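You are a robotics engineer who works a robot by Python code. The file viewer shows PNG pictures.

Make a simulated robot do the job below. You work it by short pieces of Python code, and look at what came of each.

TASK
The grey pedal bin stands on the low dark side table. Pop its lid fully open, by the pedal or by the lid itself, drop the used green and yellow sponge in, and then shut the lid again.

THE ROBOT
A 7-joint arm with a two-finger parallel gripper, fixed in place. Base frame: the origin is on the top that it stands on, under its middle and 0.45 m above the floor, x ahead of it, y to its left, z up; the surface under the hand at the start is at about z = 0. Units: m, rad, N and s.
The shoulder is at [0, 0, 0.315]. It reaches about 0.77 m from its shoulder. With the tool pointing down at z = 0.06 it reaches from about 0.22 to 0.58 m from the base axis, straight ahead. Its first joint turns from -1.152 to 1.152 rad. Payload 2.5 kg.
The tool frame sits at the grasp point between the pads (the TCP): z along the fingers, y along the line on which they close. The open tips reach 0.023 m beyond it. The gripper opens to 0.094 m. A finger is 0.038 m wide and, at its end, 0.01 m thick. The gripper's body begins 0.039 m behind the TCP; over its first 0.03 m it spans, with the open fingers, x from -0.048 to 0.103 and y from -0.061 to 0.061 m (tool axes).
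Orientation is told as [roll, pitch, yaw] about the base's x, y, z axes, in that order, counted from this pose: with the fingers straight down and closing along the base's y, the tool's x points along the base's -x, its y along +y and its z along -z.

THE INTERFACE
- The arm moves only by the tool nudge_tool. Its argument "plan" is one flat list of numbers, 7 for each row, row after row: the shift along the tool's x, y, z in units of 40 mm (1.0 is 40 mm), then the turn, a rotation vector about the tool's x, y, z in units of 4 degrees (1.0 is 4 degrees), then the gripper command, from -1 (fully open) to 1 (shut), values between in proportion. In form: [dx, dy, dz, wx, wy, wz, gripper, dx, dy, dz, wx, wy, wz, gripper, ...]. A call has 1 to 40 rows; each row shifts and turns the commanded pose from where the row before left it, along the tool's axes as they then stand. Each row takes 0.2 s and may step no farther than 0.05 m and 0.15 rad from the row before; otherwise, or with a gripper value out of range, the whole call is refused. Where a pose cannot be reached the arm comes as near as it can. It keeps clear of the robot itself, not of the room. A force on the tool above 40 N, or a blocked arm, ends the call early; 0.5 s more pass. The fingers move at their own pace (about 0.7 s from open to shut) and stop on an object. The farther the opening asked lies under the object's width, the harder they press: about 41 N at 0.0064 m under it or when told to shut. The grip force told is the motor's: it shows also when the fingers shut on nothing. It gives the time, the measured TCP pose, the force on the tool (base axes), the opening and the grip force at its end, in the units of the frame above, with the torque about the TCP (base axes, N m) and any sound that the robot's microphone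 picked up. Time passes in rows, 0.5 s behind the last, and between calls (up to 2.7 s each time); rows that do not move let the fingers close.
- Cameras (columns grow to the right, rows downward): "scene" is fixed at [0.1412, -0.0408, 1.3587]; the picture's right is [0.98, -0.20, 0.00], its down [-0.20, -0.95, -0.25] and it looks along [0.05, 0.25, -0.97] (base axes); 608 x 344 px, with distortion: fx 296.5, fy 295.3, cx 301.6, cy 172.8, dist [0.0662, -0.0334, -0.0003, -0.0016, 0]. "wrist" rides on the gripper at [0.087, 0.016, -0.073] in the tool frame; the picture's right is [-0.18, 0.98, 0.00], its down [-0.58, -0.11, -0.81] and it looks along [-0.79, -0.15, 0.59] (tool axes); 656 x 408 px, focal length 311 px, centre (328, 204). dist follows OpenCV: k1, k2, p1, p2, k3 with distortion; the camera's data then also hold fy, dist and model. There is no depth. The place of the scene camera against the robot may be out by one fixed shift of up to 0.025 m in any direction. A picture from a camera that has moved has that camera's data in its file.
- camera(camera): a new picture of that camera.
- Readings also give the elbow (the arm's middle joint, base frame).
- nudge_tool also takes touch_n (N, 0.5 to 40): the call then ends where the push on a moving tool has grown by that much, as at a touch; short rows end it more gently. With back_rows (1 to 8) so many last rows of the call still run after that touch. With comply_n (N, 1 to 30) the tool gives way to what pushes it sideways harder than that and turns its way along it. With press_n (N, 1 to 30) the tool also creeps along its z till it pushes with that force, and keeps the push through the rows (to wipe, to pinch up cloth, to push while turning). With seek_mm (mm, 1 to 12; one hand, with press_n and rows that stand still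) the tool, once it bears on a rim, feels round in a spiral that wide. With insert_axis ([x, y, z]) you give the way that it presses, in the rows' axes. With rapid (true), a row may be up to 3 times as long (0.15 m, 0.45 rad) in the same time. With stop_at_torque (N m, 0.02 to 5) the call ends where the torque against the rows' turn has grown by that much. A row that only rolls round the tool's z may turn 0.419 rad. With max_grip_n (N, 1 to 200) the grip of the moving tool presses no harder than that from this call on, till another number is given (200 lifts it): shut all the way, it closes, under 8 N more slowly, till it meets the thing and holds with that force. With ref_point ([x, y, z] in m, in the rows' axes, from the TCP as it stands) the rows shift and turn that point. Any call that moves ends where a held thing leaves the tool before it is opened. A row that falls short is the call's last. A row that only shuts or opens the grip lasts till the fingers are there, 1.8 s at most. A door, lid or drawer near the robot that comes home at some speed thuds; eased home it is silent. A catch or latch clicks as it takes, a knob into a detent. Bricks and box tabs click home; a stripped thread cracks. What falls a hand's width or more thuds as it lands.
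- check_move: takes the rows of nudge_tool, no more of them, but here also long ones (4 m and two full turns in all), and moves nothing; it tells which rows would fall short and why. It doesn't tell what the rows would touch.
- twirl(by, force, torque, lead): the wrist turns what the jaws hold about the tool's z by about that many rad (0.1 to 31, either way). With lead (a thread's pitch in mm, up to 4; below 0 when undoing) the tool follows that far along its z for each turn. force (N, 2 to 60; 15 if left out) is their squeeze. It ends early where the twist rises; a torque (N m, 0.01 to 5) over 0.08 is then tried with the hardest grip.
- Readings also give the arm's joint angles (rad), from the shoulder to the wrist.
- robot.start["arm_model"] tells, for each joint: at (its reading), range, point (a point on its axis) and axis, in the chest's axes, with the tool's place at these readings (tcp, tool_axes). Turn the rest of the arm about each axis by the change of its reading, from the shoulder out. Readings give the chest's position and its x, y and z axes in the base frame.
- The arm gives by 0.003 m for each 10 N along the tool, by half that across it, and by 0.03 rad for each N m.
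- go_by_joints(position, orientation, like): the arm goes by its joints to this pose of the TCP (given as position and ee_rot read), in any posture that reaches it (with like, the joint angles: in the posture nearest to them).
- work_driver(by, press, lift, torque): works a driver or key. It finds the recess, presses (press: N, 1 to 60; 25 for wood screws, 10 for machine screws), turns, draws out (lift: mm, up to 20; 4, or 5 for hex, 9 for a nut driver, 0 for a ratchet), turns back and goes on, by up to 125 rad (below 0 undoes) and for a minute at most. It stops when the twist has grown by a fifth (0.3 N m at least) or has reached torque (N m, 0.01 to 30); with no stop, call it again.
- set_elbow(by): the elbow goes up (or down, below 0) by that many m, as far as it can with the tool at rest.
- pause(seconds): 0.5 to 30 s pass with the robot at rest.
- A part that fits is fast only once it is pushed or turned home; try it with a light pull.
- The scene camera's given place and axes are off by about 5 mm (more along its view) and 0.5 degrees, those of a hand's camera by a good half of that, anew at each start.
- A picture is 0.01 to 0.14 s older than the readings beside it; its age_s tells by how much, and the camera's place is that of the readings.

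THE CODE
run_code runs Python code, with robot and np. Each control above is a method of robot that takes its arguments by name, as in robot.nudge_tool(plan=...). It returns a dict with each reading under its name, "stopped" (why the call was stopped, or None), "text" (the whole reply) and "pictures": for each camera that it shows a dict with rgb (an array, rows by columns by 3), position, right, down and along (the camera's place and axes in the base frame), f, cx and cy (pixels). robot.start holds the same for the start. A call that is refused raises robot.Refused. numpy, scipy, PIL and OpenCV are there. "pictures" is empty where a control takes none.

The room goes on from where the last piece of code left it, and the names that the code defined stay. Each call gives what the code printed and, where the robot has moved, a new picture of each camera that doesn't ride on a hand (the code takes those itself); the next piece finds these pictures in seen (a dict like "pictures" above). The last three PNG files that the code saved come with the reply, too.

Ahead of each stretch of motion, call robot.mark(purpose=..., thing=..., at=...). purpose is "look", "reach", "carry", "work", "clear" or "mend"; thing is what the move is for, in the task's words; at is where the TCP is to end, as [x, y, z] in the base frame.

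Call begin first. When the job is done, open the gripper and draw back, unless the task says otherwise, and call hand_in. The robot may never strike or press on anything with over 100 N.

Request:
begin()

```text
The code runs in /workdir/runs/start0.
time_s: 0.0
position: [0.3249, -0.0032, 0.5071]
ee_rot: [0.0, -0.001, 0.001]
ft_force: [-0.9, 0.7, -0.2]
ft_torque: [0.02, 0.03, -0.02]
opening: 0.094
grip_force: 0.0
joint angles: [0.0, 0.009, -0.009, 1.438, 0.0, 1.695, -0.007]
elbow: [0.0308, 0.0, 0.6174]
chest position: [0.0002, -0.0006, 0.3149]
chest axes: [[1.0, 0.0, 0.0], [0.0, 1.0, 0.0], [0.0, 0.0, 1.0]]
at 0 s; pictures: scene
```

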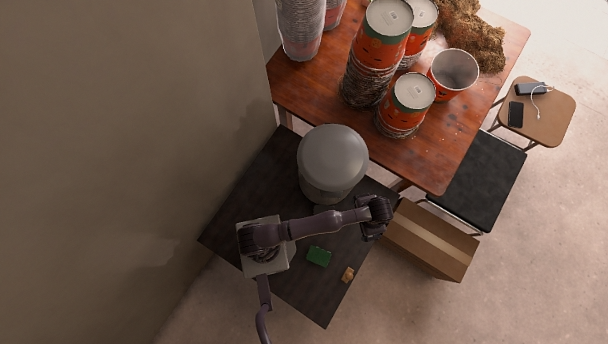

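```python
from PIL import Image
import cv2
print(robot.start.keys())
print(robot.start['arm_model'])
s=robot.camera(camera='scene'); w=robot.camera(camera='wrist')
print(s['text']); 
S=s['pictures']['scene']; W=w['pictures']['wrist']
print({k:v for k,v in S.items() if k!='rgb'})
print({k:v for k,v in W.items() if k!='rgb'})
Image.fromarray(S['rgb'][100:344,180:440]).resize((1300,1220),Image.LANCZOS).save('s.png')
Image.fromarray(W['rgb']).resize((1312,816),Image.LANCZOS).save('w.png')
```

```text
dict_keys(['stopped', 'text', 'time_s', 'position', 'ee_rot', 'ft_force', 'ft_torque', 'opening', 'grip_force', 'joint angles', 'elbow', 'chest position', 'chest axes', 'pictures', 'arm_model'])
{'at': [-0.0007, 0.00855, -0.00838, 1.43833, 0.0, 1.69471, -0.00785], 'range': [[-1.11701, 1.11701], [-1.46608, 2.05949], [-2.56563, 2.56563], [0.03491, 2.56563], [-2.86234, 2.86234], [-2.00713, 2.00713], [-3.00197, 3.00197]], 'point': [[0.0, 0.0, -0.115], [0.0, 0.0, 0.0], [0.0008, 0.0, 0.09], [0.0299, -0.0002, 0.2998], [0.1218, -0.0009, 0.3388], [0.3242, -0.0025, 0.364], [0.3242, -0.0025, 0.3]], 'axis': [[0.0, 0.0, -1.0], [-0.0006, 1.0, 0.0], [0.0085, 0.0, 1.0], [0.0077, 1.0, -0.0001], [0.9923, -0.0076, 0.1236], [0.0077, 1.0, 0.0], [0.0, 0.0, -1.0]], 'slides': [False, False, False, False, False, False, False], 'tcp': [0.3242, -0.0025, 0.193], 'tool_axes': [[-1.0, -0.0001, 0.0], [-0.0001, 1.0, 0.0], [0.0, 0.0, -1.0]]}
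taken
{'position': array([ 0.1412, -0.0408,  1.3587]), 'right': array([ 0.9789, -0.2041,  0.    ]), 'down': array([-0.1976, -0.9476, -0.2509]), 'along': array([ 0.0512,  0.2456, -0.968 ]), 'f': 296.5, 'cx': 301.6, 'cy': 172.8, 'fy': 295.3, 'dist': array([ 0.0662, -0.0334, -0.0003, -0.0016,  0.    ]), 'model': 'radial', 'age_s': 0.117}
{'position': array([0.2362, 0.014 , 0.5817]), 'right': array([1.847e-01, 9.828e-01, 9.000e-04]), 'down': array([ 0.5823, -0.1102,  0.8054]), 'along': array([ 0.7917, -0.1483, -0.5927]), 'f': 310.6, 'cx': 328.0, 'cy': 204.0, 'age_s': 0.11}
at 0 s; pictures: s.png, w.png
```

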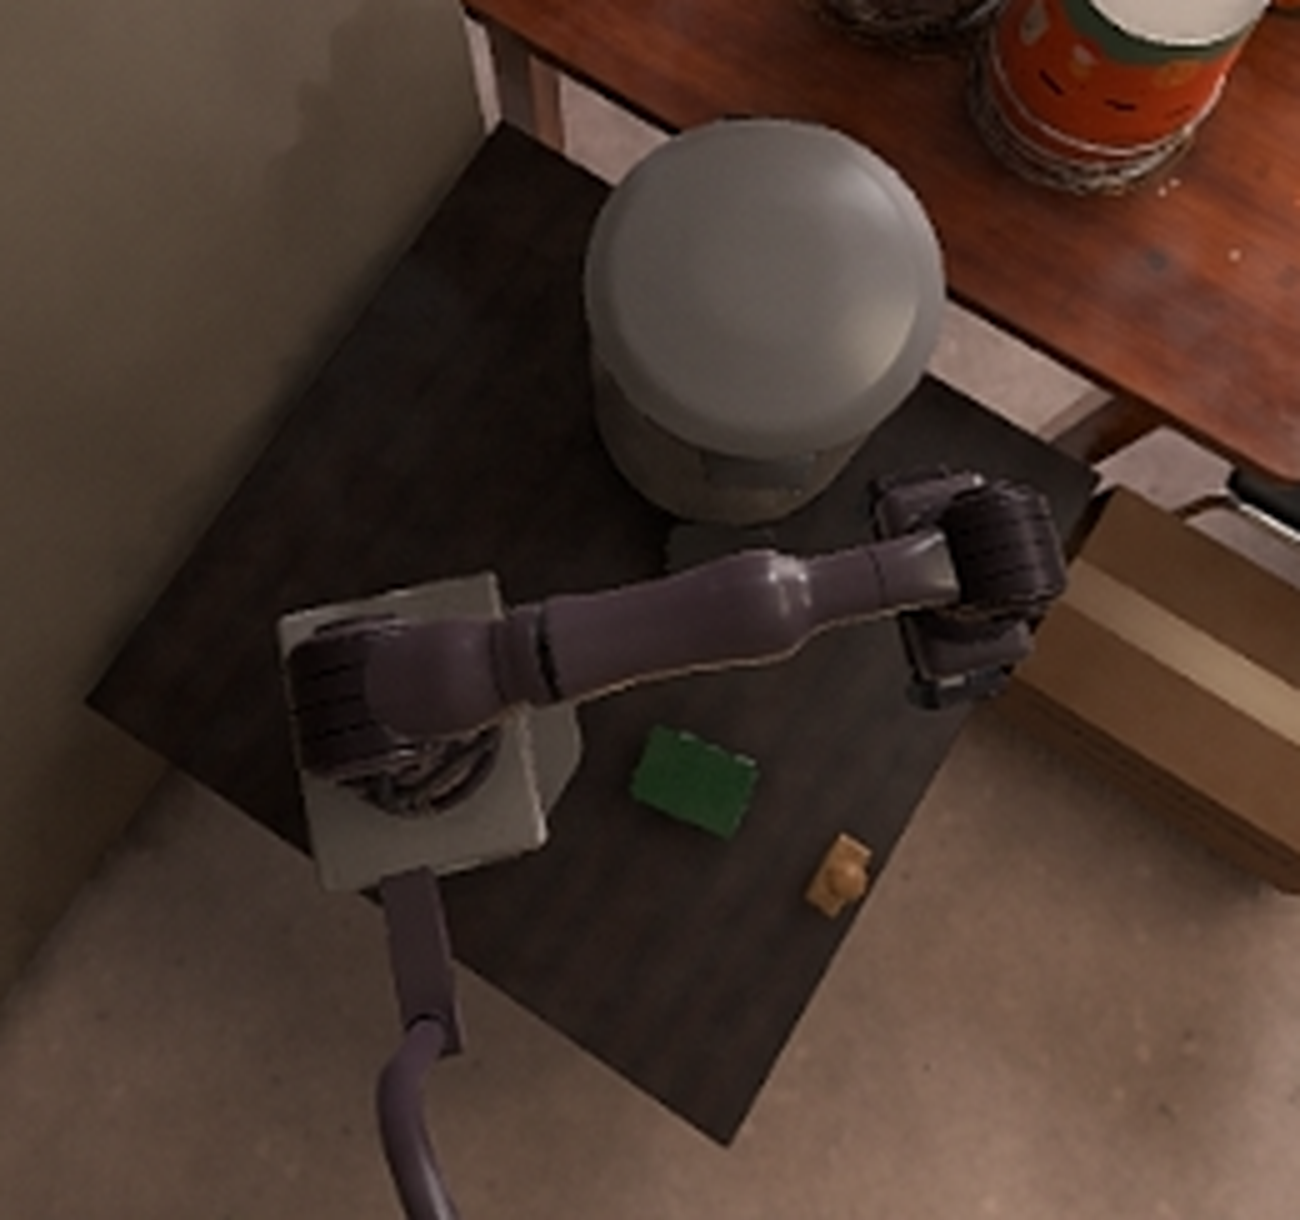

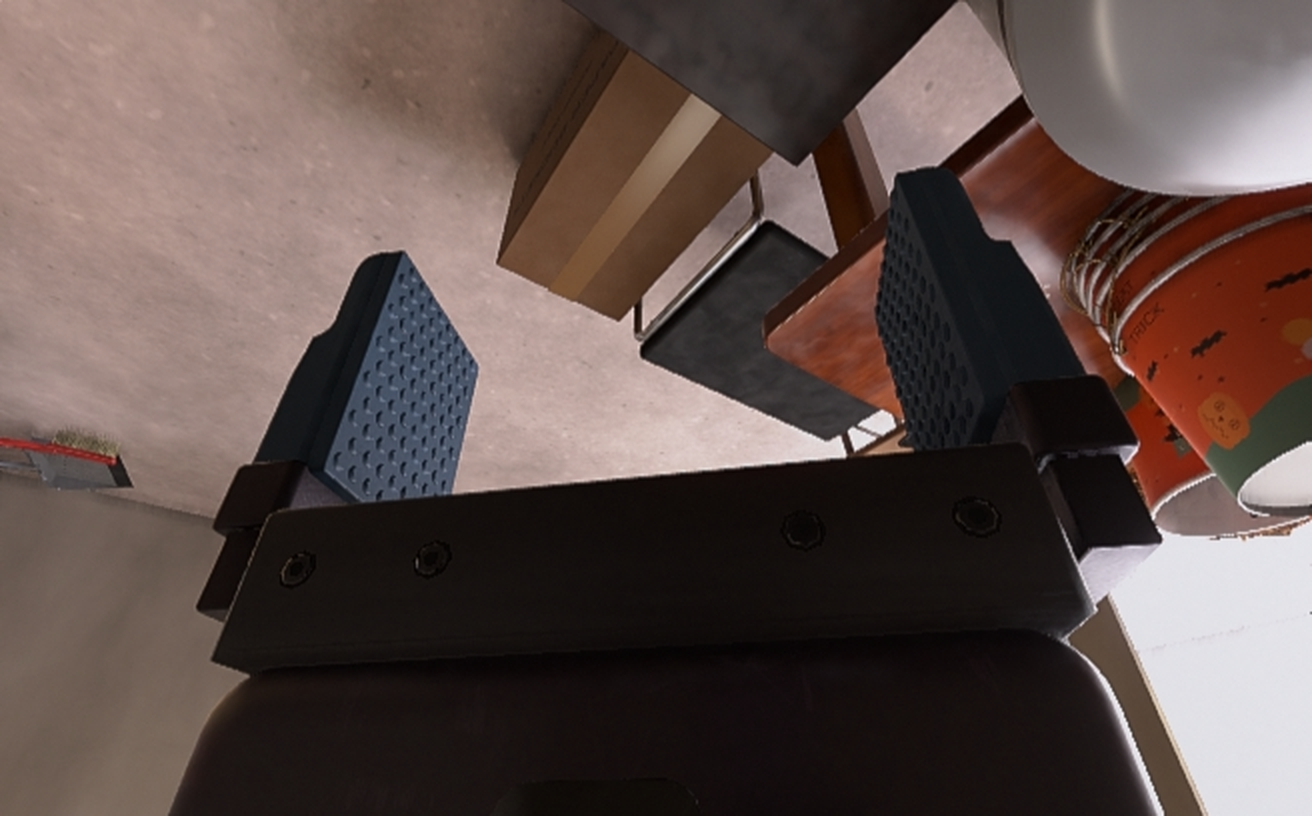

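```python
from scipy.spatial.transform import Rotation as Rot
def ray(P,u,v):
    K=np.array([[P['f'],0,P['cx']],[0,P.get('fy',P['f']),P['cy']],[0,0,1.]])
    d=np.array(P.get('dist',np.zeros(5)),float)
    x,y=cv2.undistortPoints(np.array([[[u,v]]],float),K,d)[0,0]
    r=x*np.array(P['right'])+y*np.array(P['down'])+np.array(P['along'])
    return r/np.linalg.norm(r)
def onz(P,u,v,z):
    r=ray(P,u,v); o=np.array(P['position']); return o+r*(z-o[2])/r[2]
def proj(P,X):
    X=np.atleast_2d(X)-np.array(P['position'])
    C=np.stack([X@P['right'],X@P['down'],X@P['along']],1)
    K=np.array([[P['f'],0,P['cx']],[0,P.get('fy',P['f']),P['cy']],[0,0,1.]])
    d=np.array(P.get('dist',np.zeros(5)),float)
    return cv2.projectPoints(C,np.zeros(3),np.zeros(3),K,d)[0][:,0]
def avg(cam,n=6):
    L=[robot.camera(camera=cam)['pictures'][cam] for _ in range(n)]
    P=dict(L[-1]); P['rgb']=np.mean([l['rgb'].astype(float) for l in L],0); return P
def crop(P,x0,y0,x1,y1,k,name,g=0.6):
    a=(255*(np.clip(P['rgb'][y0:y1,x0:x1],0,255)/255.)**g).astype(np.uint8)
    im=Image.fromarray(a).resize(((x1-x0)*k,(y1-y0)*k),Image.BICUBIC)
    if name: im.save(name)
    return im
S0=avg('scene',10); W0=avg('wrist',4)
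crop(S0,285,115,385,225,10,'a.png',0.55)
crop(S0,290,230,370,295,14,'b.png',0.55)
c=lambda u,v:(180+(u+.5)/5-.5,100+(v+.5)/5-.5)
for n,p,z in [('tab1',(88,700),0),('tab2',(503,122),0),('tab3',(1100,475),0),('tab4',(728,1145),0),('sp',(695,782),0.03),('ped',(720,545),0.02),('botfront',(735,525),0.0),('stamp',(838,875),0.02)]:
    print(n,onz(S0,*c(*p),z).round(3))
for z in (0.2,0.25,0.3,0.35):
    print(z,[onz(S0,*c(*p),z).round(3) for p in [(585,285),(945,290),(765,118),(765,460)]])
print(onz(W0,797/2,165/2,0))
```

```text
tab1 [-0.301  0.098  0.   ]
tab2 [0.161 0.57  0.   ]
tab3 [0.635 0.109 0.   ]
tab4 [ 0.173 -0.366  0.   ]
sp [ 0.207 -0.081  0.03 ]
ped [0.275 0.114 0.02 ]
botfront [0.295 0.132 0.   ]
stamp [ 0.31 -0.18  0.02]
0.2 [array([0.196, 0.325, 0.2  ]), array([0.483, 0.26 , 0.2  ]), array([0.375, 0.439, 0.2  ]), array([0.307, 0.152, 0.2  ])]
0.25 [array([0.194, 0.309, 0.25 ]), array([0.469, 0.247, 0.25 ]), array([0.364, 0.418, 0.25 ]), array([0.3  , 0.144, 0.25 ])]
0.3 [array([0.192, 0.293, 0.3  ]), array([0.454, 0.234, 0.3  ]), array([0.354, 0.397, 0.3  ]), array([0.293, 0.136, 0.3  ])]
0.35 [array([0.189, 0.277, 0.35 ]), array([0.439, 0.221, 0.35 ]), array([0.344, 0.377, 0.35 ]), array([0.286, 0.127, 0.35 ])]
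[0.62451674 0.08955834 0.        ]
at 0 s; pictures: a.png, b.png
```

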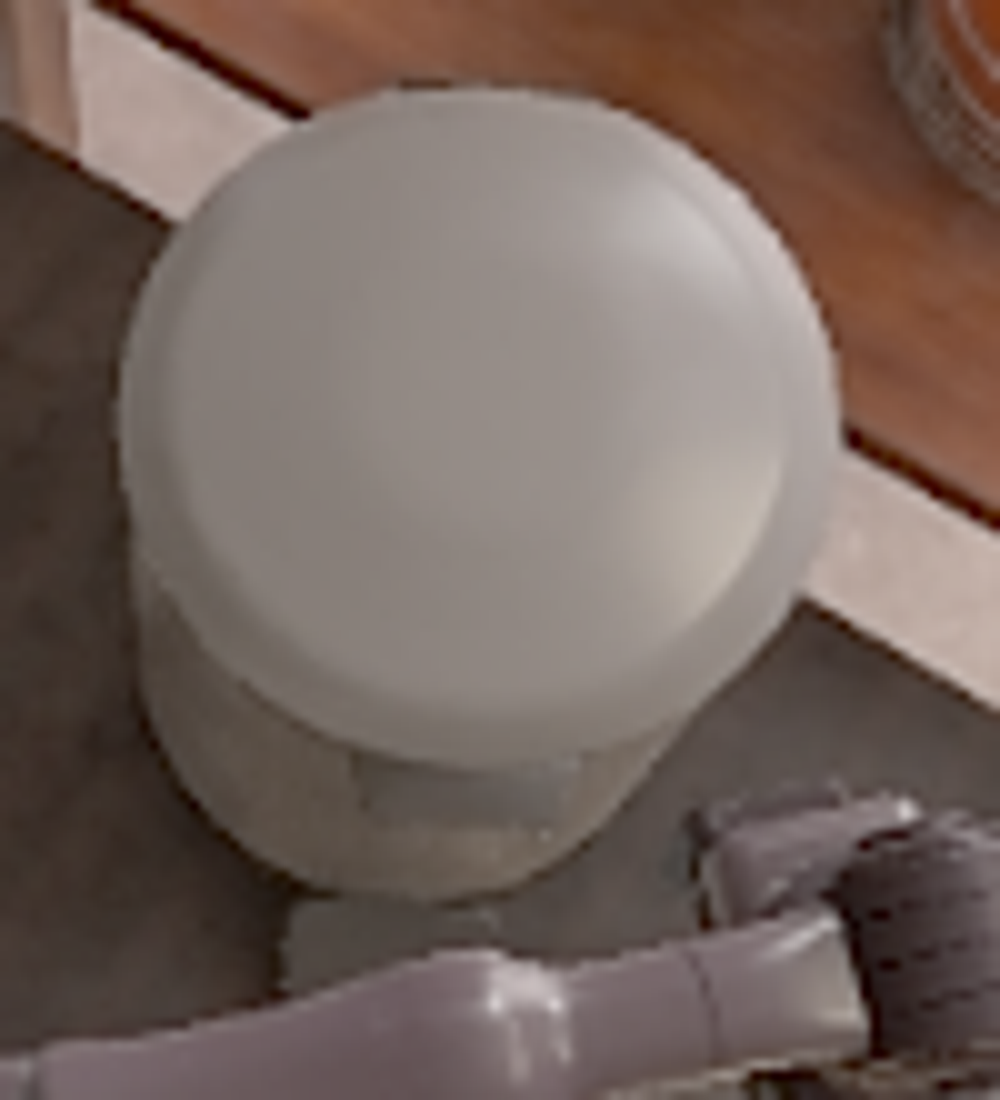

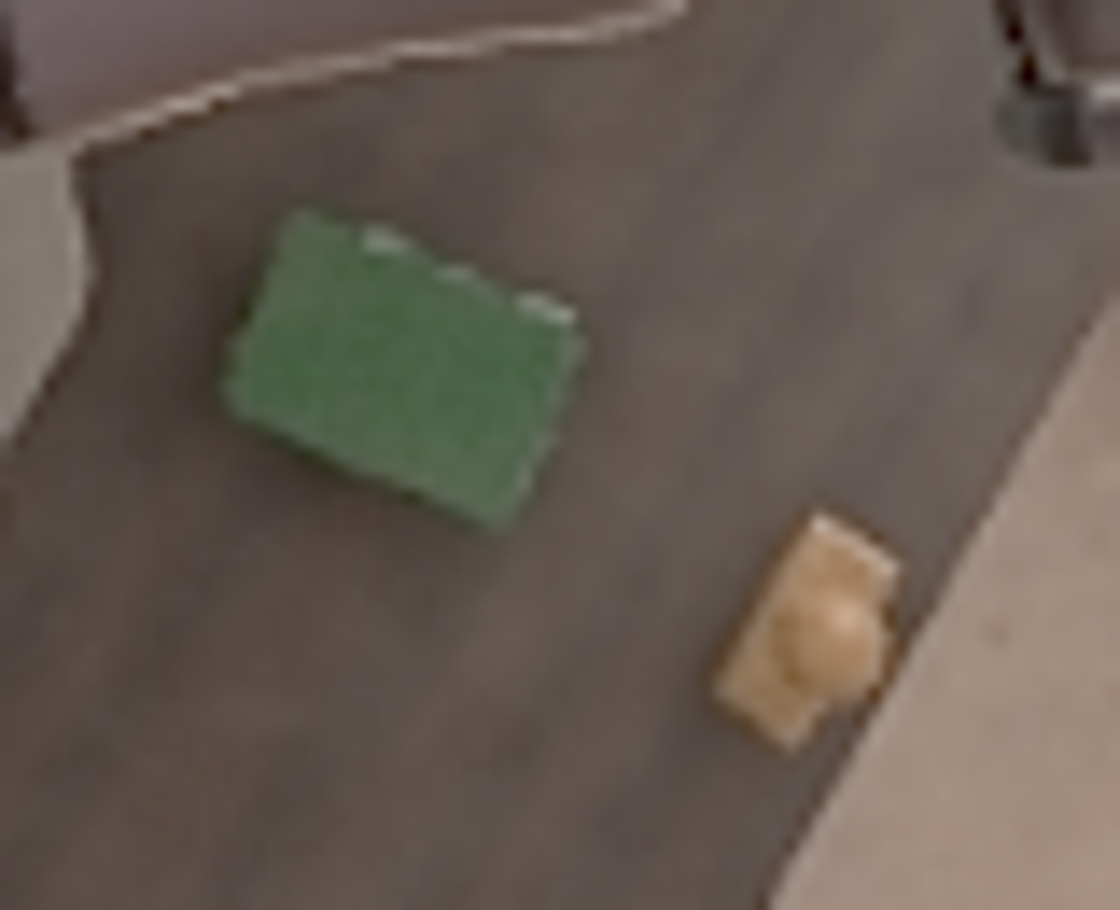

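```python
from scipy.optimize import least_squares
ca=lambda u,v:(285+(u+.5)/10-.5,115+(v+.5)/10-.5)
def fitc(pts):
    pts=np.array(pts)[:,:2]
    r=least_squares(lambda p:np.linalg.norm(pts-p[:2],axis=1)-p[2],[*pts.mean(0),0.1]); return r.x.round(4),np.abs(r.fun).max().round(4)
bot=[(145,700),(175,770),(230,840),(300,880),(400,902),(500,890),(570,850),(620,800)]
top=[(120,400),(140,290),(200,200),(300,122),(460,84),(600,102),(700,155),(800,270),(840,420),(810,570),(700,700),(600,750),(480,768),(360,745),(250,685),(170,590)]
print(fitc([onz(S0,*ca(*p),0) for p in bot]))
for z in (0.25,0.3,0.33,0.36,0.4): print(z,fitc([onz(S0,*ca(*p),z) for p in top]))
cb=lambda u,v:(290+(u+.5)/14-.5,230+(v+.5)/14-.5)
sp=np.array([onz(S0,*cb(*p),0.03) for p in [(295,200),(592,320),(502,535),(215,400)]]);print(sp.round(3),sp.mean(0))
for i in range(4):
    d=sp[(i+1)%4]-sp[i];print(np.linalg.norm(d).round(3),np.degrees(np.arctan2(d[1],d[0])).round(1))
for p in [(290,900),(280,990),(500,915)]: print(onz(S0,*ca(*p),0.025).round(3))
for z in (0.2,0.25): print([onz(S0,*ca(*p),z).round(3) for p in [(355,760),(580,765)]])
R0=np.diag([-1.,1,-1])
def Rof(e): return Rot.from_euler('xyz',e).as_matrix()@R0
AM=robot.start['arm_model']; CH=np.array([0,0,0.315])
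def fk(q):
    R=np.eye(3);t=np.zeros(3);pts=[]
    for i in range(7):
        p=np.array(AM['point'][i]);a=np.array(AM['axis'][i]);a=a/np.linalg.norm(a)
        pts.append(R@p+t+CH)
        Ri=Rot.from_rotvec(a*(q[i]-AM['at'][i])).as_matrix()
        t=t+R@(p-Ri@p);R=R@Ri
    return R@np.array(AM['tcp'])+t+CH,R@np.array(AM['tool_axes']).T,np.array(pts)
p,R,pts=fk(robot.start['joint angles']);print(p,pts)
im=crop(S0,220,170,420,300,7,None,0.55)
from PIL import ImageDraw
d=ImageDraw.Draw(im)
X=list(pts)+[p]+[p+R@np.array([x,y,-0.039]) for x in(-0.048,0.103) for y in (-.061,.061)]+[p+R@np.array([0,y,0.023]) for y in (-.052,.052)]
for u,v in proj(S0,np.array(X)):
    u=(u-220+.5)*7;v=(v-170+.5)*7;d.ellipse([u-4,v-4,u+4,v+4],fill='red')
im.save('a.png')
crop(W0,440,0,656,140,6,'b.png',0.7)
```

```text
(array([0.3148, 0.2539, 0.125 ]), np.float64(0.001))
0.25 (array([0.3321, 0.283 , 0.1413]), np.float64(0.0014))
0.3 (array([0.3235, 0.2684, 0.1349]), np.float64(0.0014))
0.33 (array([0.3183, 0.2596, 0.1311]), np.float64(0.0013))
0.36 (array([0.3132, 0.2508, 0.1273]), np.float64(0.0013))
0.4 (array([0.3063, 0.2392, 0.1222]), np.float64(0.0012))
[[ 0.185 -0.025  0.03 ]
 [ 0.266 -0.078  0.03 ]
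 [ 0.225 -0.134  0.03 ]
 [ 0.148 -0.078  0.03 ]] [ 0.20607782 -0.07883494  0.03      ]
0.098 -33.2
0.069 -126.6
0.095 144.0
0.064 55.4
[0.234 0.141 0.025]
[0.221 0.102 0.025]
[0.326 0.115 0.025]
[array([0.259, 0.167, 0.2  ]), array([0.346, 0.146, 0.2  ])]
[array([0.254, 0.158, 0.25 ]), array([0.337, 0.138, 0.25 ])]
[ 0.32426892 -0.00292676  0.50795123] [[ 0.00000000e+00  0.00000000e+00  2.00000000e-01]
 [ 0.00000000e+00  0.00000000e+00  3.15000000e-01]
 [ 8.40499721e-04 -5.64049949e-07  4.04999631e-01]
 [ 3.00346185e-02 -2.37879048e-04  6.14786516e-01]
 [ 1.21938295e-01 -1.05886126e-03  6.53775493e-01]
 [ 3.24339029e-01 -2.92580945e-03  6.78951216e-01]
 [ 3.24312789e-01 -2.92616693e-03  6.14951222e-01]]
at 0 s; pictures: a.png, b.png
```

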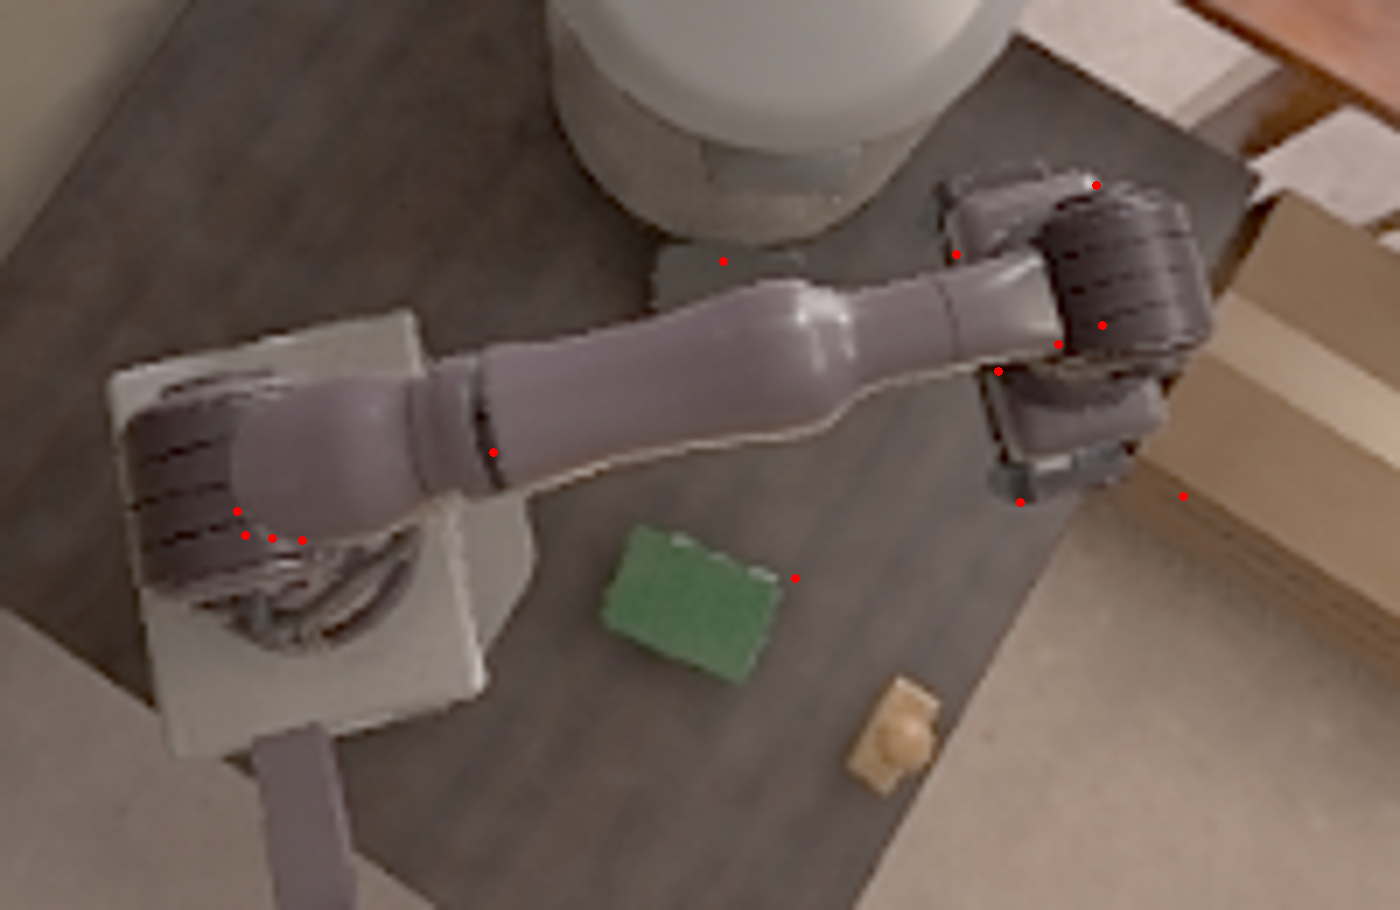

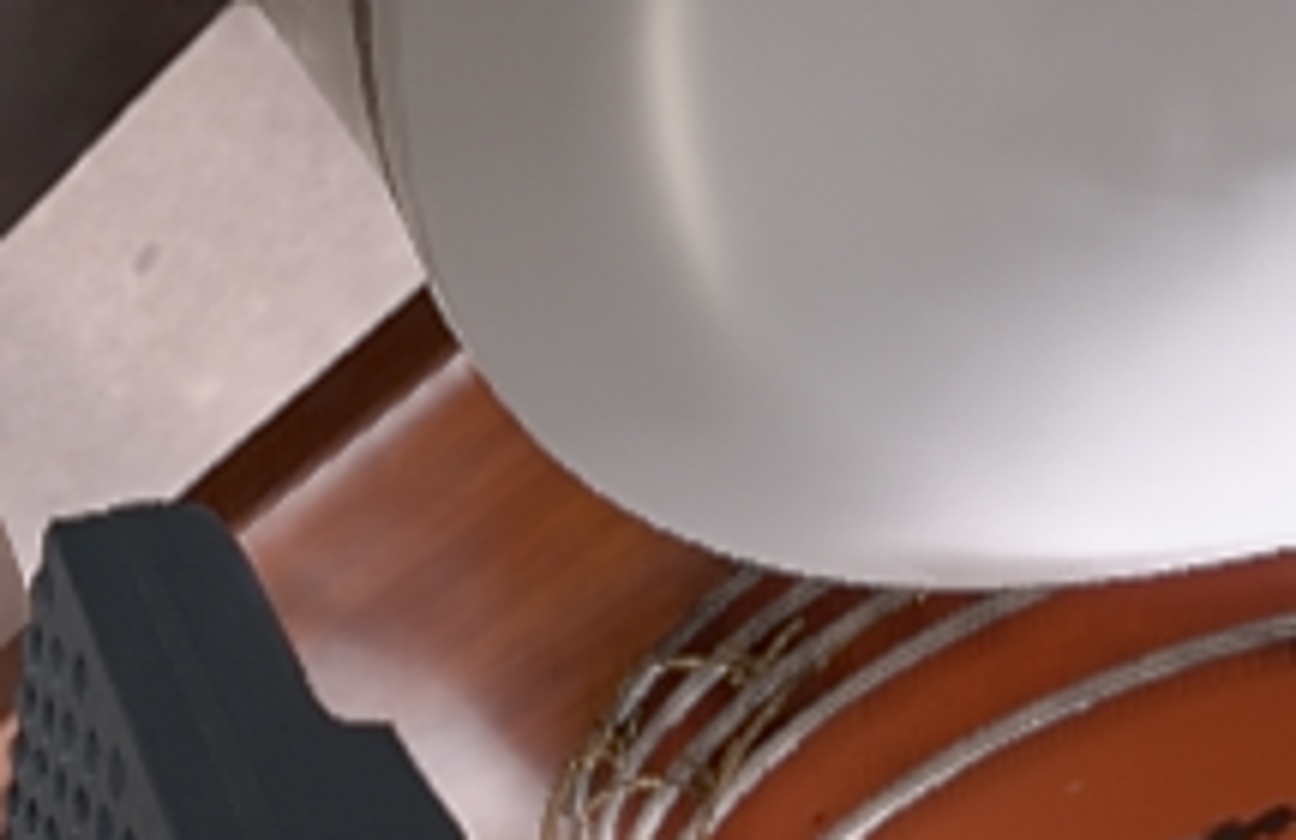

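```python
from scipy.interpolate import CubicSpline, PchipInterpolator
from scipy.spatial.transform import RotationSpline, Slerp
D=np.radians
last=robot.start
def cur(): return np.array(last['position'],float),Rof(last['ee_rot'])
def poses(wps,step=0.035,ang=0.11,start=None,nmin=3):
    # wps: (pos,R,grip); smooth path with eased ends
    p0,Rc=start or cur()
    P=np.array([p0]+[w[0] for w in wps],float); Rs=Rot.from_matrix(np.array([Rc]+[w[1] for w in wps]))
    L=[max(np.linalg.norm(P[i+1]-P[i])/step,(Rs[i].inv()*Rs[i+1]).magnitude()/ang,1e-3) for i in range(len(wps))]
    s=np.r_[0,np.cumsum(L)]
    sp=PchipInterpolator(s,P) if len(wps)>1 else (lambda t:P[0]+np.outer(t/s[-1],P[1]-P[0]))
    sl=Slerp(s,Rs)
    n=max(nmin,int(np.ceil(s[-1]))+2)
    v=np.minimum(1,np.minimum(np.arange(1,n+1),np.arange(n,0,-1))/3.)
    t=np.minimum(np.cumsum(v)/v.sum()*s[-1],s[-1])
    g=[wps[min(len(wps)-1,np.searchsorted(s,x-1e-9)-1)][2] for x in t]
    return list(zip(sp(t),sl(t).as_matrix(),g))
def rows(ps,start=None):
    p,R=start or cur(); out=[]
    for q,Q,g in ps:
        out+=list(R.T@(q-p)/0.04)+list(Rot.from_matrix(R.T@Q).as_rotvec()/D(4))+[g]; p,R=q,Q
    return [float(x) for x in out]
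def run(ps,**k):
    global last
    last=robot.nudge_tool(plan=rows(ps),**k); print(last['text']); return last
BC=np.array([0.307,0.235]);BR=0.129
HAND=np.array([[x,y,z] for x in(-0.048,-0.02,0.01,0.05,0.103) for y in(-.061,0,.061) for z in(-0.039,-0.07,-0.11)]+[[x,y,0.023] for x in(-.019,.019) for y in(-.057,.057)])
def clr(ps,closed=False):
    o=[]
    H=HAND.copy()
    if closed: H[-4:,1]*=0.2
    for p,R,g in ps:
        X=p+H@R.T
        dr=np.linalg.norm(X[:,:2]-BC,axis=1)-BR; dz=X[:,2]-0.39
        o.append(np.min(np.where(dz>0,np.hypot(np.maximum(dr,0),dz),dr)))
    return np.round(o,3)
Rp=Rof([D(30),0,D(-16)])
ps=poses([((0.285,0.005,0.32),Rof([D(16),0,D(-9)]),1),((0.252,0.04,0.14),Rp,1)])
print(len(ps),clr(ps,True))
print(robot.check_move(plan=rows(ps))['text'])
ps2=ps+[(np.array([0.26,0.072,0.06]),Rp,1),(np.array([0.26,0.072,0.028]),Rp,1)]
print(robot.check_move(plan=rows(ps2))['text'])
for pit in (0,8,15):
  Rs_=Rof([0,D(pit),D(-34.5)])
  print(pit,robot.check_move(plan=rows(ps+[(np.array([0.2,-0.097,0.12]),Rs_,-1),(np.array([0.198,-0.097,0.028]),Rs_,-1)]))['text'])
```

```text
13 [0.128 0.114 0.098 0.082 0.062 0.053 0.054 0.053 0.051 0.048 0.044 0.042
 0.041]
every row is in reach
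every row is in reach
0 would fall short: row 14 (row 14: joint 4 at its end (1 is at the shoulder); short by 0.078 m and 0.332 rad; another posture of the arm reaches the last pose)
8 every row is in reach
15 every row is in reach
at 0 s; pictures: scene
```

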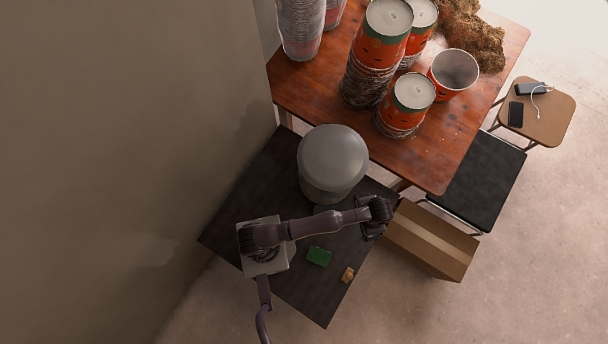

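```python
Rp=Rof([D(30),0,D(-16)])
ps=poses([((0.295,0.005,0.32),Rof([D(16),0,D(-9)]),1),((0.258,0.042,0.135),Rp,1)])
print(clr(ps,True))
robot.mark(purpose='reach',thing='pedal of the grey bin',at=[0.258,0.042,0.135])
run(ps)
W1=avg('wrist',4);S1=avg('scene',8)
crop(W1,0,0,656,408,2,'w.png',0.65)
crop(S1,230,110,410,300,6,'s.png',0.55)
```

```text
[0.128 0.113 0.097 0.08  0.06  0.052 0.053 0.051 0.049 0.045 0.041 0.038
 0.037]
time_s: 3.1
position: [0.2565, 0.0427, 0.1364]
ee_rot: [0.522, 0.004, -0.282]
ft_force: [1.2, -0.5, 0.5]
ft_torque: [0.0, -0.01, -0.02]
opening: 0.0
grip_force: 29.6
joint angles: [0.253, 0.445, 0.082, 2.51, 1.321, 0.499, -1.171]
elbow: [0.1499, -0.0329, 0.575]
joints allow a turn about the tool's z of: [4.189, -3.665]
chest position: [0.0002, -0.0006, 0.3149]
chest axes: [[1.0, 0.0, 0.0], [0.0, 1.0, 0.0], [0.0, 0.0, 1.0]]
at 3 s; pictures: scene, w.png, s.png
```

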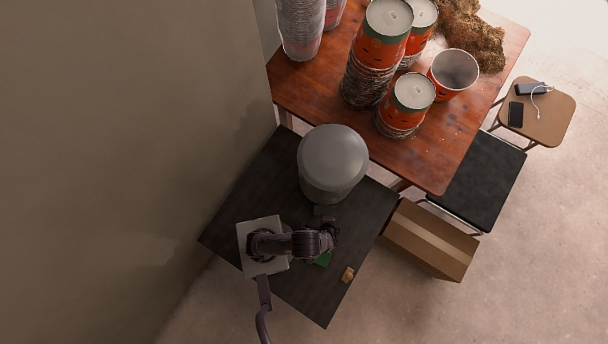

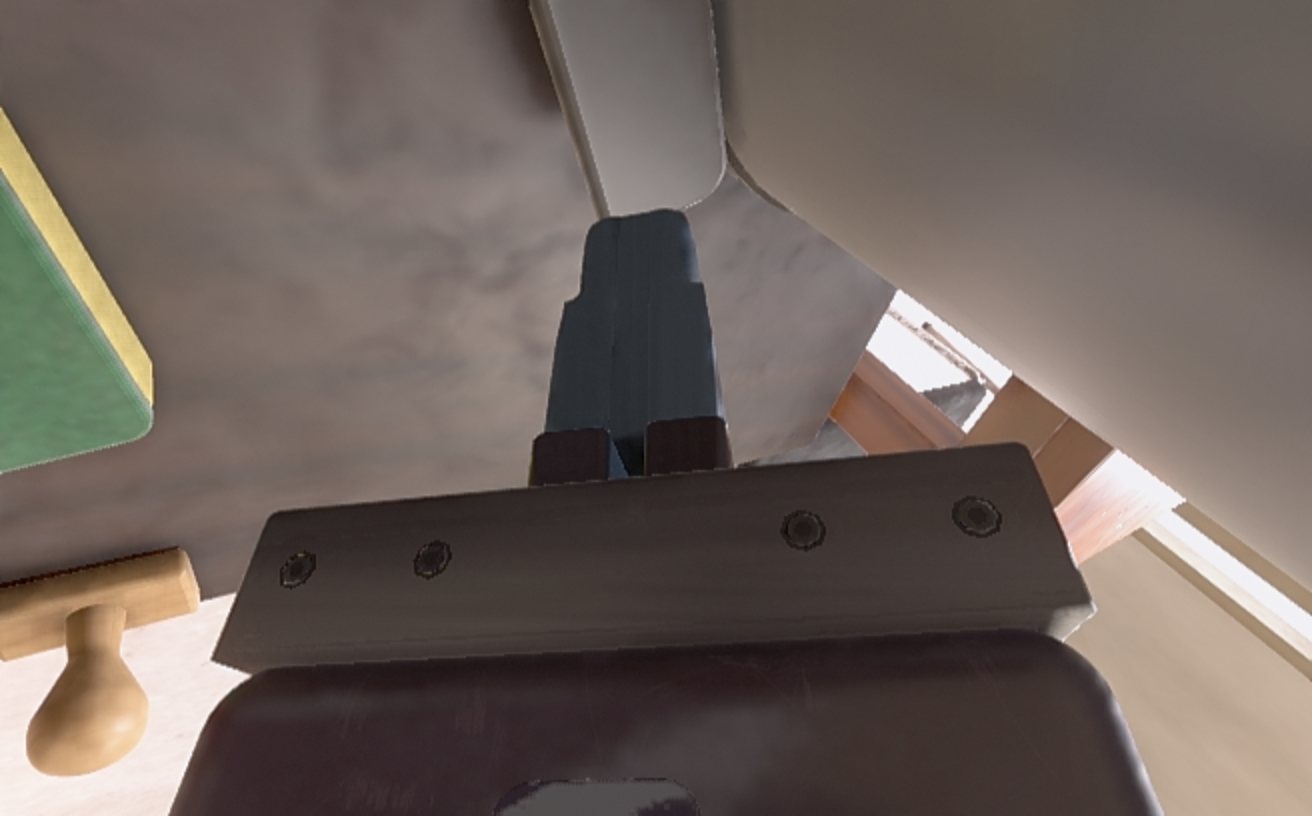

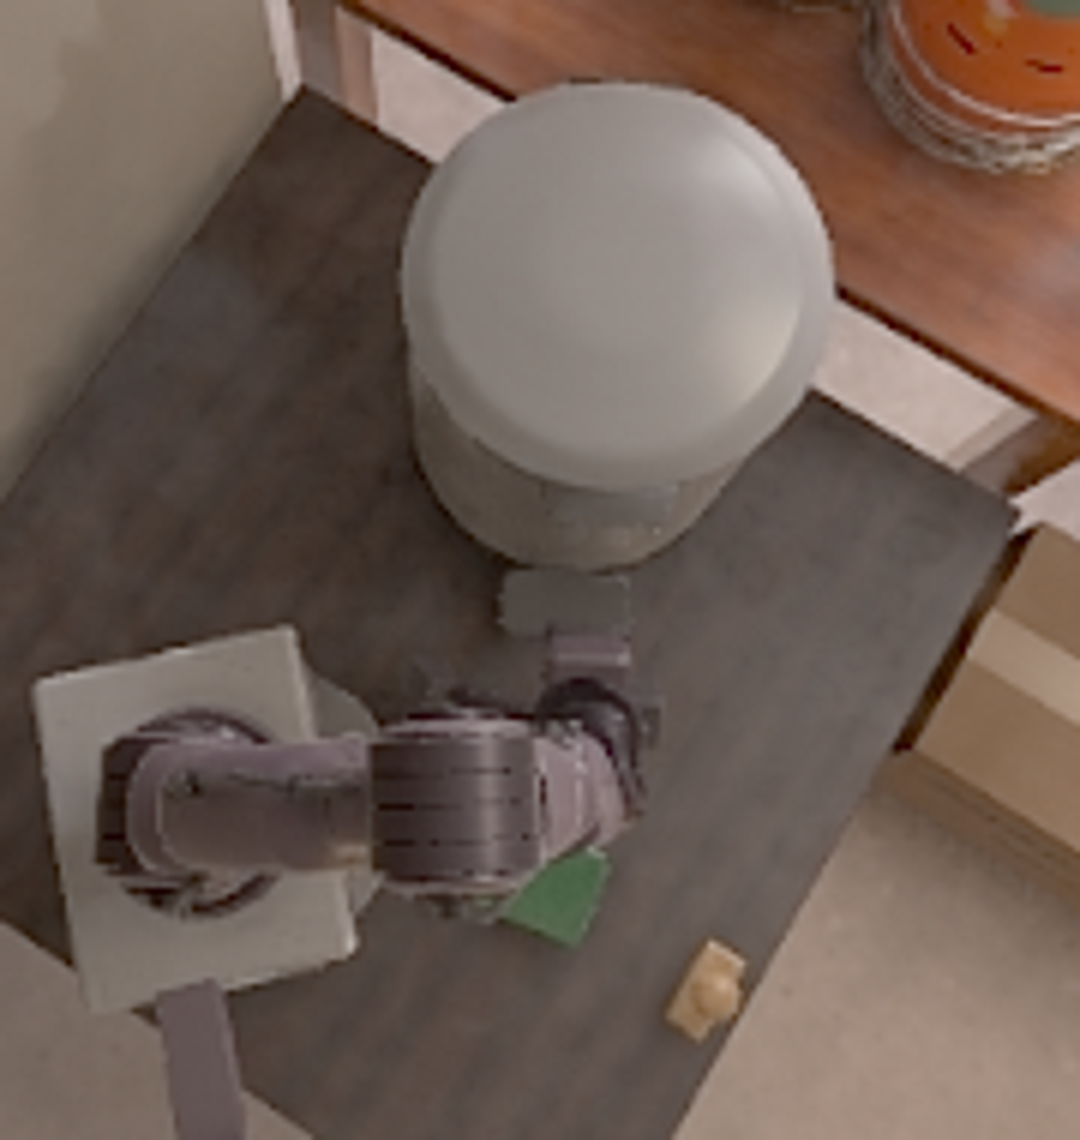

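```python
cw=lambda u,v:((u+.5)/2-.5,(v+.5)/2-.5)
cs=lambda u,v:(230+(u+.5)/6-.5,110+(v+.5)/6-.5)
print(W1['position'])
for z in (0.01,0.02,0.03,0.04):
    print(z,'ped',[onz(W1,*cw(*p),z)[:2].round(3) for p in [(548,0),(608,210),(690,207),(724,160),(712,0)]])
print('ped scene',[onz(S1,*cs(*p),0.025)[:2].round(3) for p in [(501,570),(632,574),(630,637),(499,633)]])
print('binbase',[onz(W1,*cw(*p),0)[:2].round(3) for p in [(730,165),(755,192),(790,212)]])
for z in (0.025,0.03,0.035,0.04):
    print(z,'sponge top',[onz(W1,*cw(*p),z)[:2].round(3) for p in [(0,172),(150,400),(140,437),(0,472)]])
print('sponge bot',[onz(W1,*cw(*p),0)[:2].round(3) for p in [(0,106),(152,360)]])
print('stamp bot',[onz(W1,*cw(*p),0)[:2].round(3) for p in [(0,580),(180,547)]], 'scene',[onz(S0,*cb(*p),0.02)[:2].round(3) for p in [(818,508),(708,692),(793,755),(905,568)]])
print('table edge',[onz(W1,*cw(*p),0)[:2].round(3) for p in [(897,290),(830,415),(200,601),(232,595)]])
```

```text
[0.1656 0.0448 0.207 ]
0.01 ped [array([0.247, 0.085]), array([0.316, 0.065]), array([0.342, 0.093]), array([0.334, 0.114]), array([0.28 , 0.132])]
0.02 ped [array([0.243, 0.083]), array([0.308, 0.064]), array([0.333, 0.09 ]), array([0.326, 0.11 ]), array([0.274, 0.127])]
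0.03 ped [array([0.239, 0.081]), array([0.301, 0.063]), array([0.324, 0.088]), array([0.317, 0.107]), array([0.268, 0.123])]
0.04 ped [array([0.235, 0.079]), array([0.293, 0.062]), array([0.315, 0.086]), array([0.309, 0.103]), array([0.263, 0.119])]
ped scene [array([0.232, 0.141]), array([0.328, 0.118]), array([0.315, 0.073]), array([0.221, 0.095])]
binbase [array([0.347, 0.119]), array([0.369, 0.125]), array([0.394, 0.137])]
0.025 sponge top [array([ 0.193, -0.04 ]), array([ 0.25 , -0.079]), array([ 0.256, -0.092]), array([ 0.237, -0.119])]
0.03 sponge top [array([ 0.192, -0.037]), array([ 0.247, -0.075]), array([ 0.253, -0.088]), array([ 0.235, -0.114])]
0.035 sponge top [array([ 0.192, -0.035]), array([ 0.245, -0.072]), array([ 0.251, -0.085]), array([ 0.233, -0.11 ])]
0.04 sponge top [array([ 0.191, -0.033]), array([ 0.243, -0.069]), array([ 0.248, -0.081]), array([ 0.231, -0.105])]
sponge bot [array([ 0.189, -0.037]), array([ 0.252, -0.082])]
stamp bot [array([ 0.273, -0.188]), array([ 0.312, -0.154])] scene [array([ 0.322, -0.146]), array([ 0.277, -0.191]), array([ 0.298, -0.213]), array([ 0.344, -0.169])]
table edge [array([0.515, 0.187]), array([0.594, 0.113]), array([ 0.34 , -0.182]), array([ 0.349, -0.175])]
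at 3 s; pictures: none, as the robot has not moved
```

```python
BC=np.array([0.305,0.242]);BR=0.128
Rp=Rof([D(40),0,D(-15)])
ps=poses([((0.2586,0.082,0.064),Rp,1)],step=0.025)
print(clr(ps,True))
ck=robot.check_move(plan=rows(ps+[(np.array([0.2586,0.082,0.028]),Rp,1)]))['text'];print(ck)
assert ck.startswith('every')
robot.mark(purpose='reach',thing='pedal of the grey bin',at=[0.2586,0.082,0.064])
run(ps)
W2=avg('wrist',2);crop(W2,0,0,656,408,2,'w.png',0.65)
robot.mark(purpose='work',thing='pedal of the grey bin',at=[0.2586,0.082,0.028])
p,_=cur()
ps=[(np.array([0.2586,0.082,z]),Rp,1) for z in np.linspace(p[2],0.026,11)[1:]]
run(ps,touch_n=22)
W3=avg('wrist',2);S3=avg('scene',6)
crop(W3,0,0,656,408,2,'w2.png',0.65)
crop(S3,230,50,430,280,5,'s.png',0.55)
```

```text
[0.041 0.037 0.03  0.024 0.019 0.016]
every row is in reach
time_s: 4.6
position: [0.2588, 0.0792, 0.0662]
ee_rot: [0.7, -0.004, -0.264]
ft_force: [-0.5, -5.3, 8.1]
ft_torque: [-0.07, -0.02, 0.05]
opening: 0.0
grip_force: 30.0
joint angles: [0.288, 0.834, 0.161, 2.431, 1.847, 0.604, -1.805]
elbow: [0.233, -0.0633, 0.5]
joints allow a turn about the tool's z of: [5.934, -1.222]
chest position: [0.0002, -0.0006, 0.3149]
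chest axes: [[1.0, 0.0, 0.0001], [0.0, 1.0, 0.0], [-0.0001, 0.0, 1.0]]
time_s: 7.3
position: [0.2592, 0.0799, 0.0379]
ee_rot: [0.703, -0.01, -0.266]
ft_force: [-1.2, -1.9, 8.8]
ft_torque: [0.07, 0.06, -0.04]
opening: 0.0
grip_force: 29.9
joint angles: [0.255, 0.953, 0.129, 2.382, 1.943, 0.644, -1.922]
elbow: [0.2536, -0.0641, 0.4696]
joints allow a turn about the tool's z of: [6.109, -1.222]
chest position: [0.0002, -0.0006, 0.3149]
chest axes: [[1.0, 0.0, 0.0001], [0.0, 1.0, 0.0], [-0.0001, 0.0, 1.0]]
heard: click
stopped in row 10: the force on the tool changed by as much as was asked; the commanded pose now lies on the row's line, as far along as the tool got
at 7 s; pictures: scene, w.png, w2.png, s.png
```

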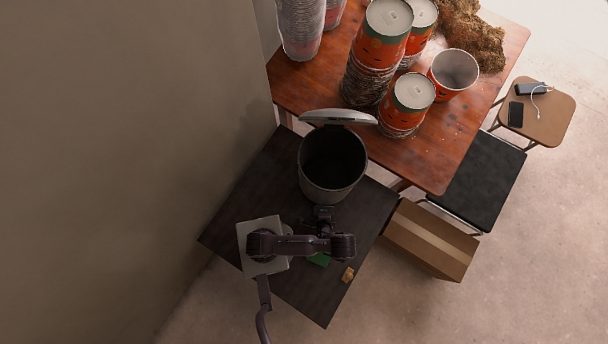

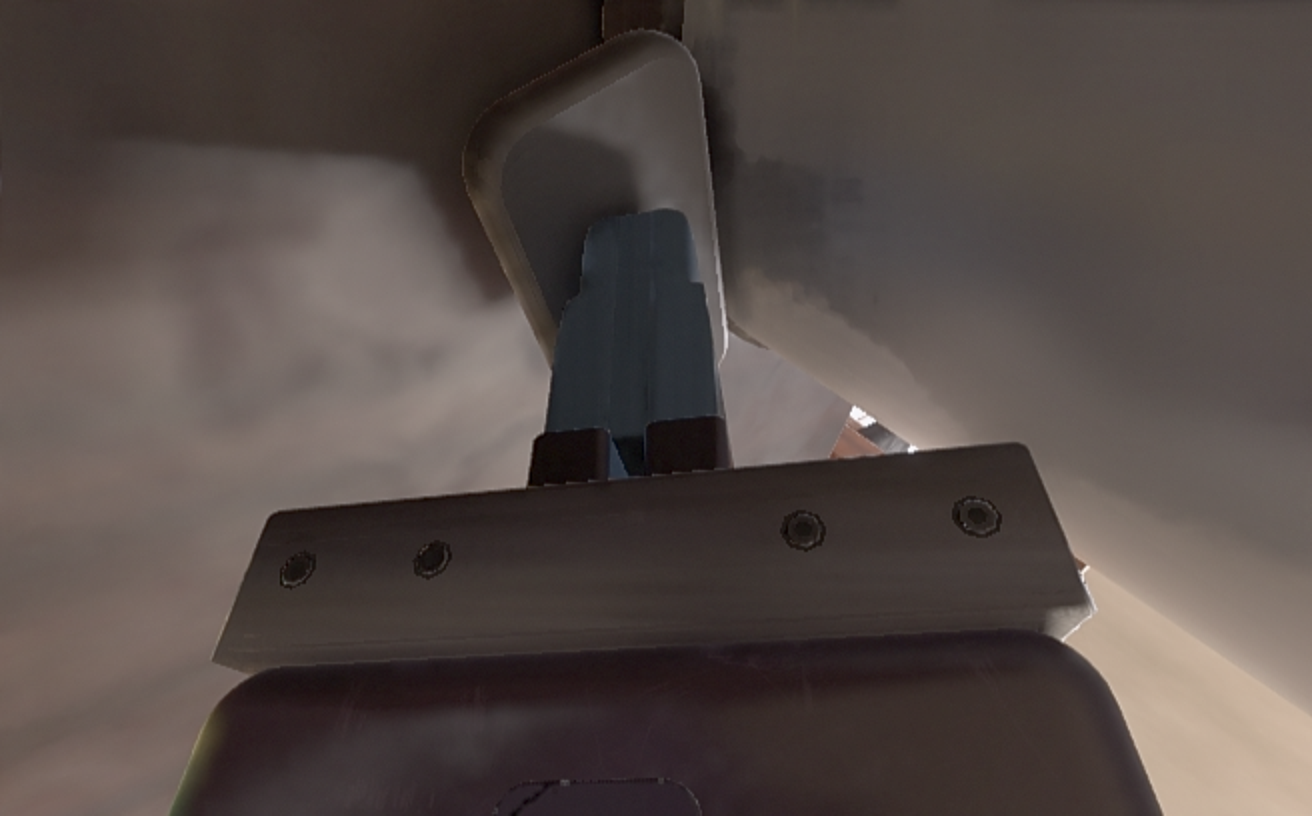

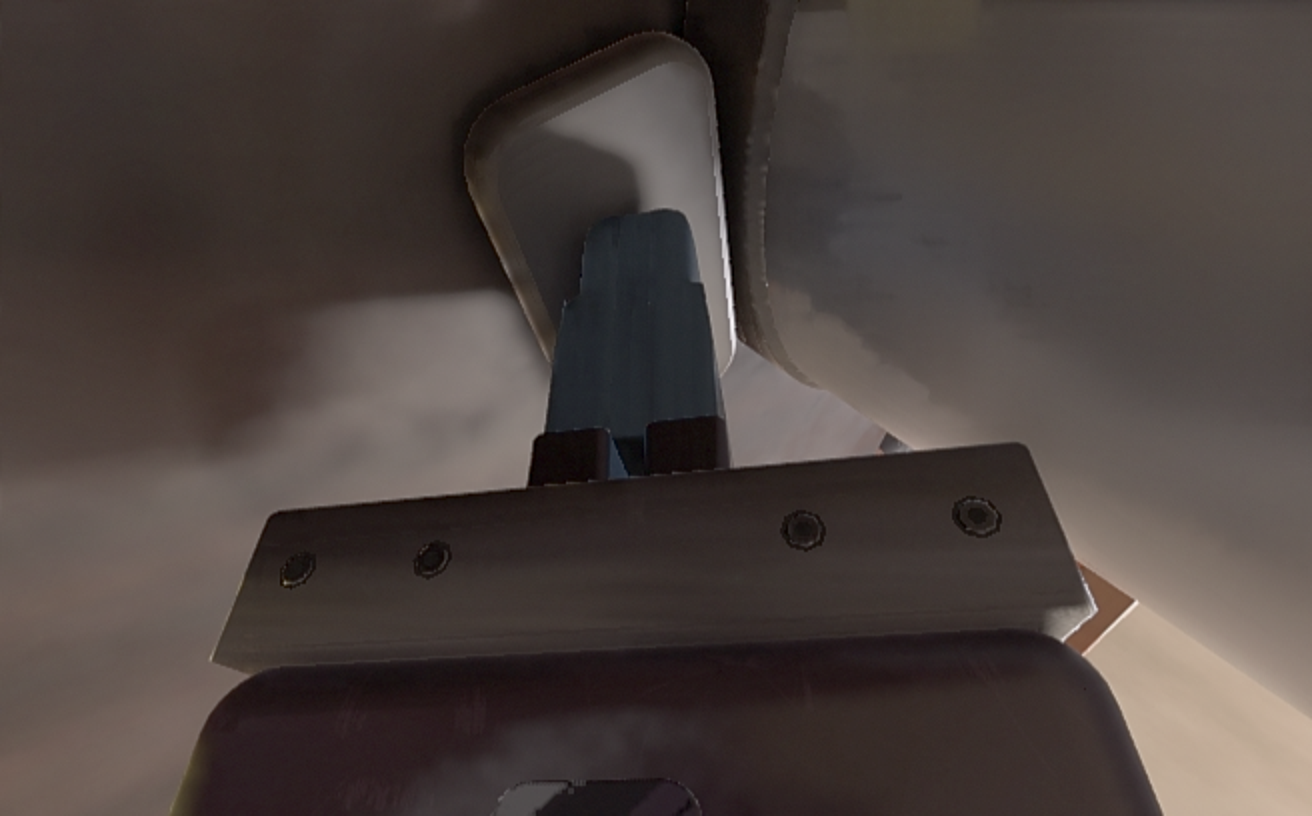

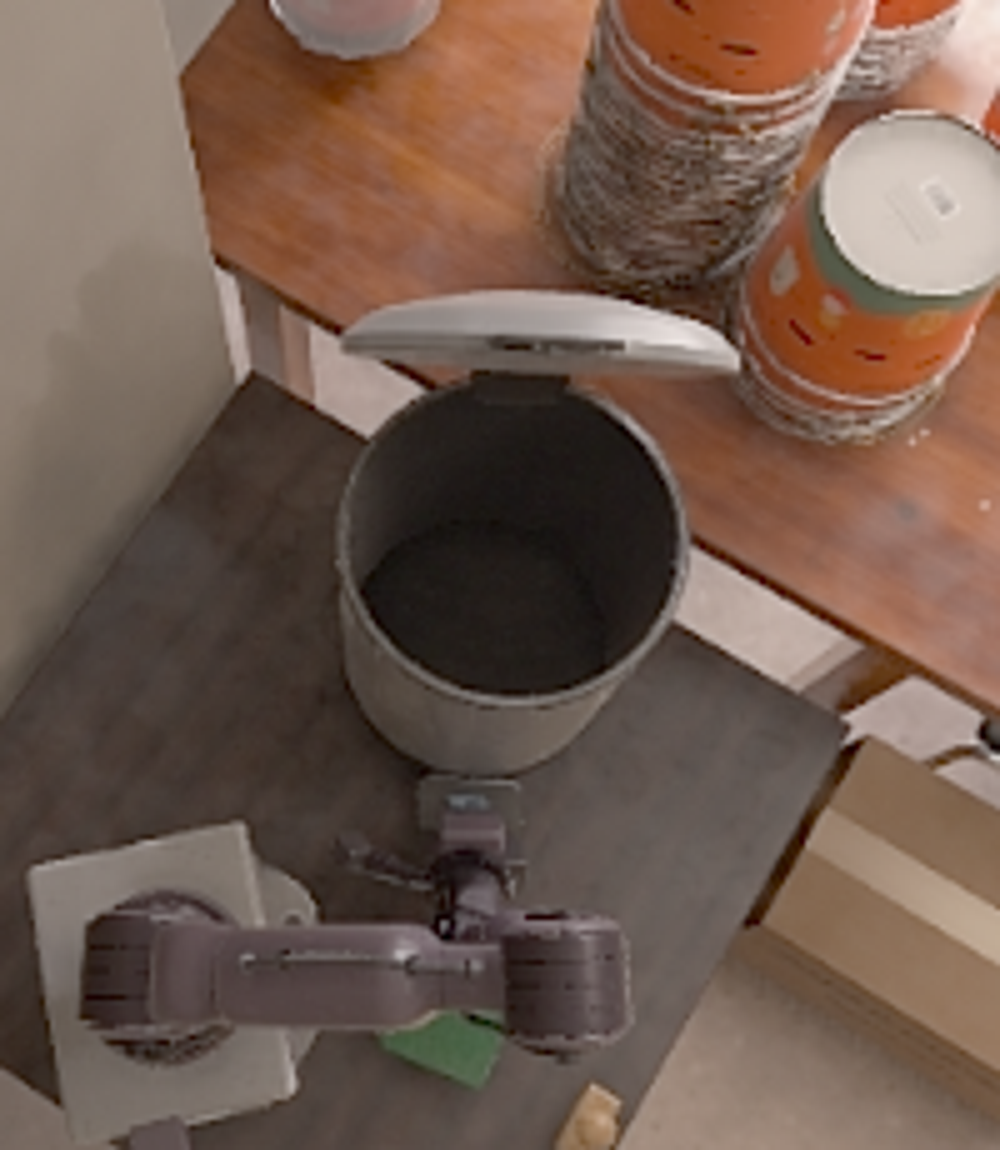

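```python
crop(S3,290,100,390,205,11,'s.png',0.6)
Rg=Rof([0,D(15),D(-35)])
wp=[((0.255,0.066,0.085),Rof([D(37),D(2),D(-16)]),1),((0.243,0.02,0.108),Rof([D(26),D(8),D(-22)]),1),((0.213,-0.094,0.10),Rg,-1)]
ps=poses(wp,step=0.028,ang=0.09)
print(len(ps),clr(ps,True))
print(robot.check_move(plan=rows(ps+[(np.array([0.203,-0.087,0.031]),Rg,-1)]))['text'])
```

```text
12 [0.02  0.024 0.031 0.042 0.057 0.07  0.084 0.098 0.112 0.125 0.135 0.14 ]
every row is in reach
at 7 s; pictures: scene, s.png
```

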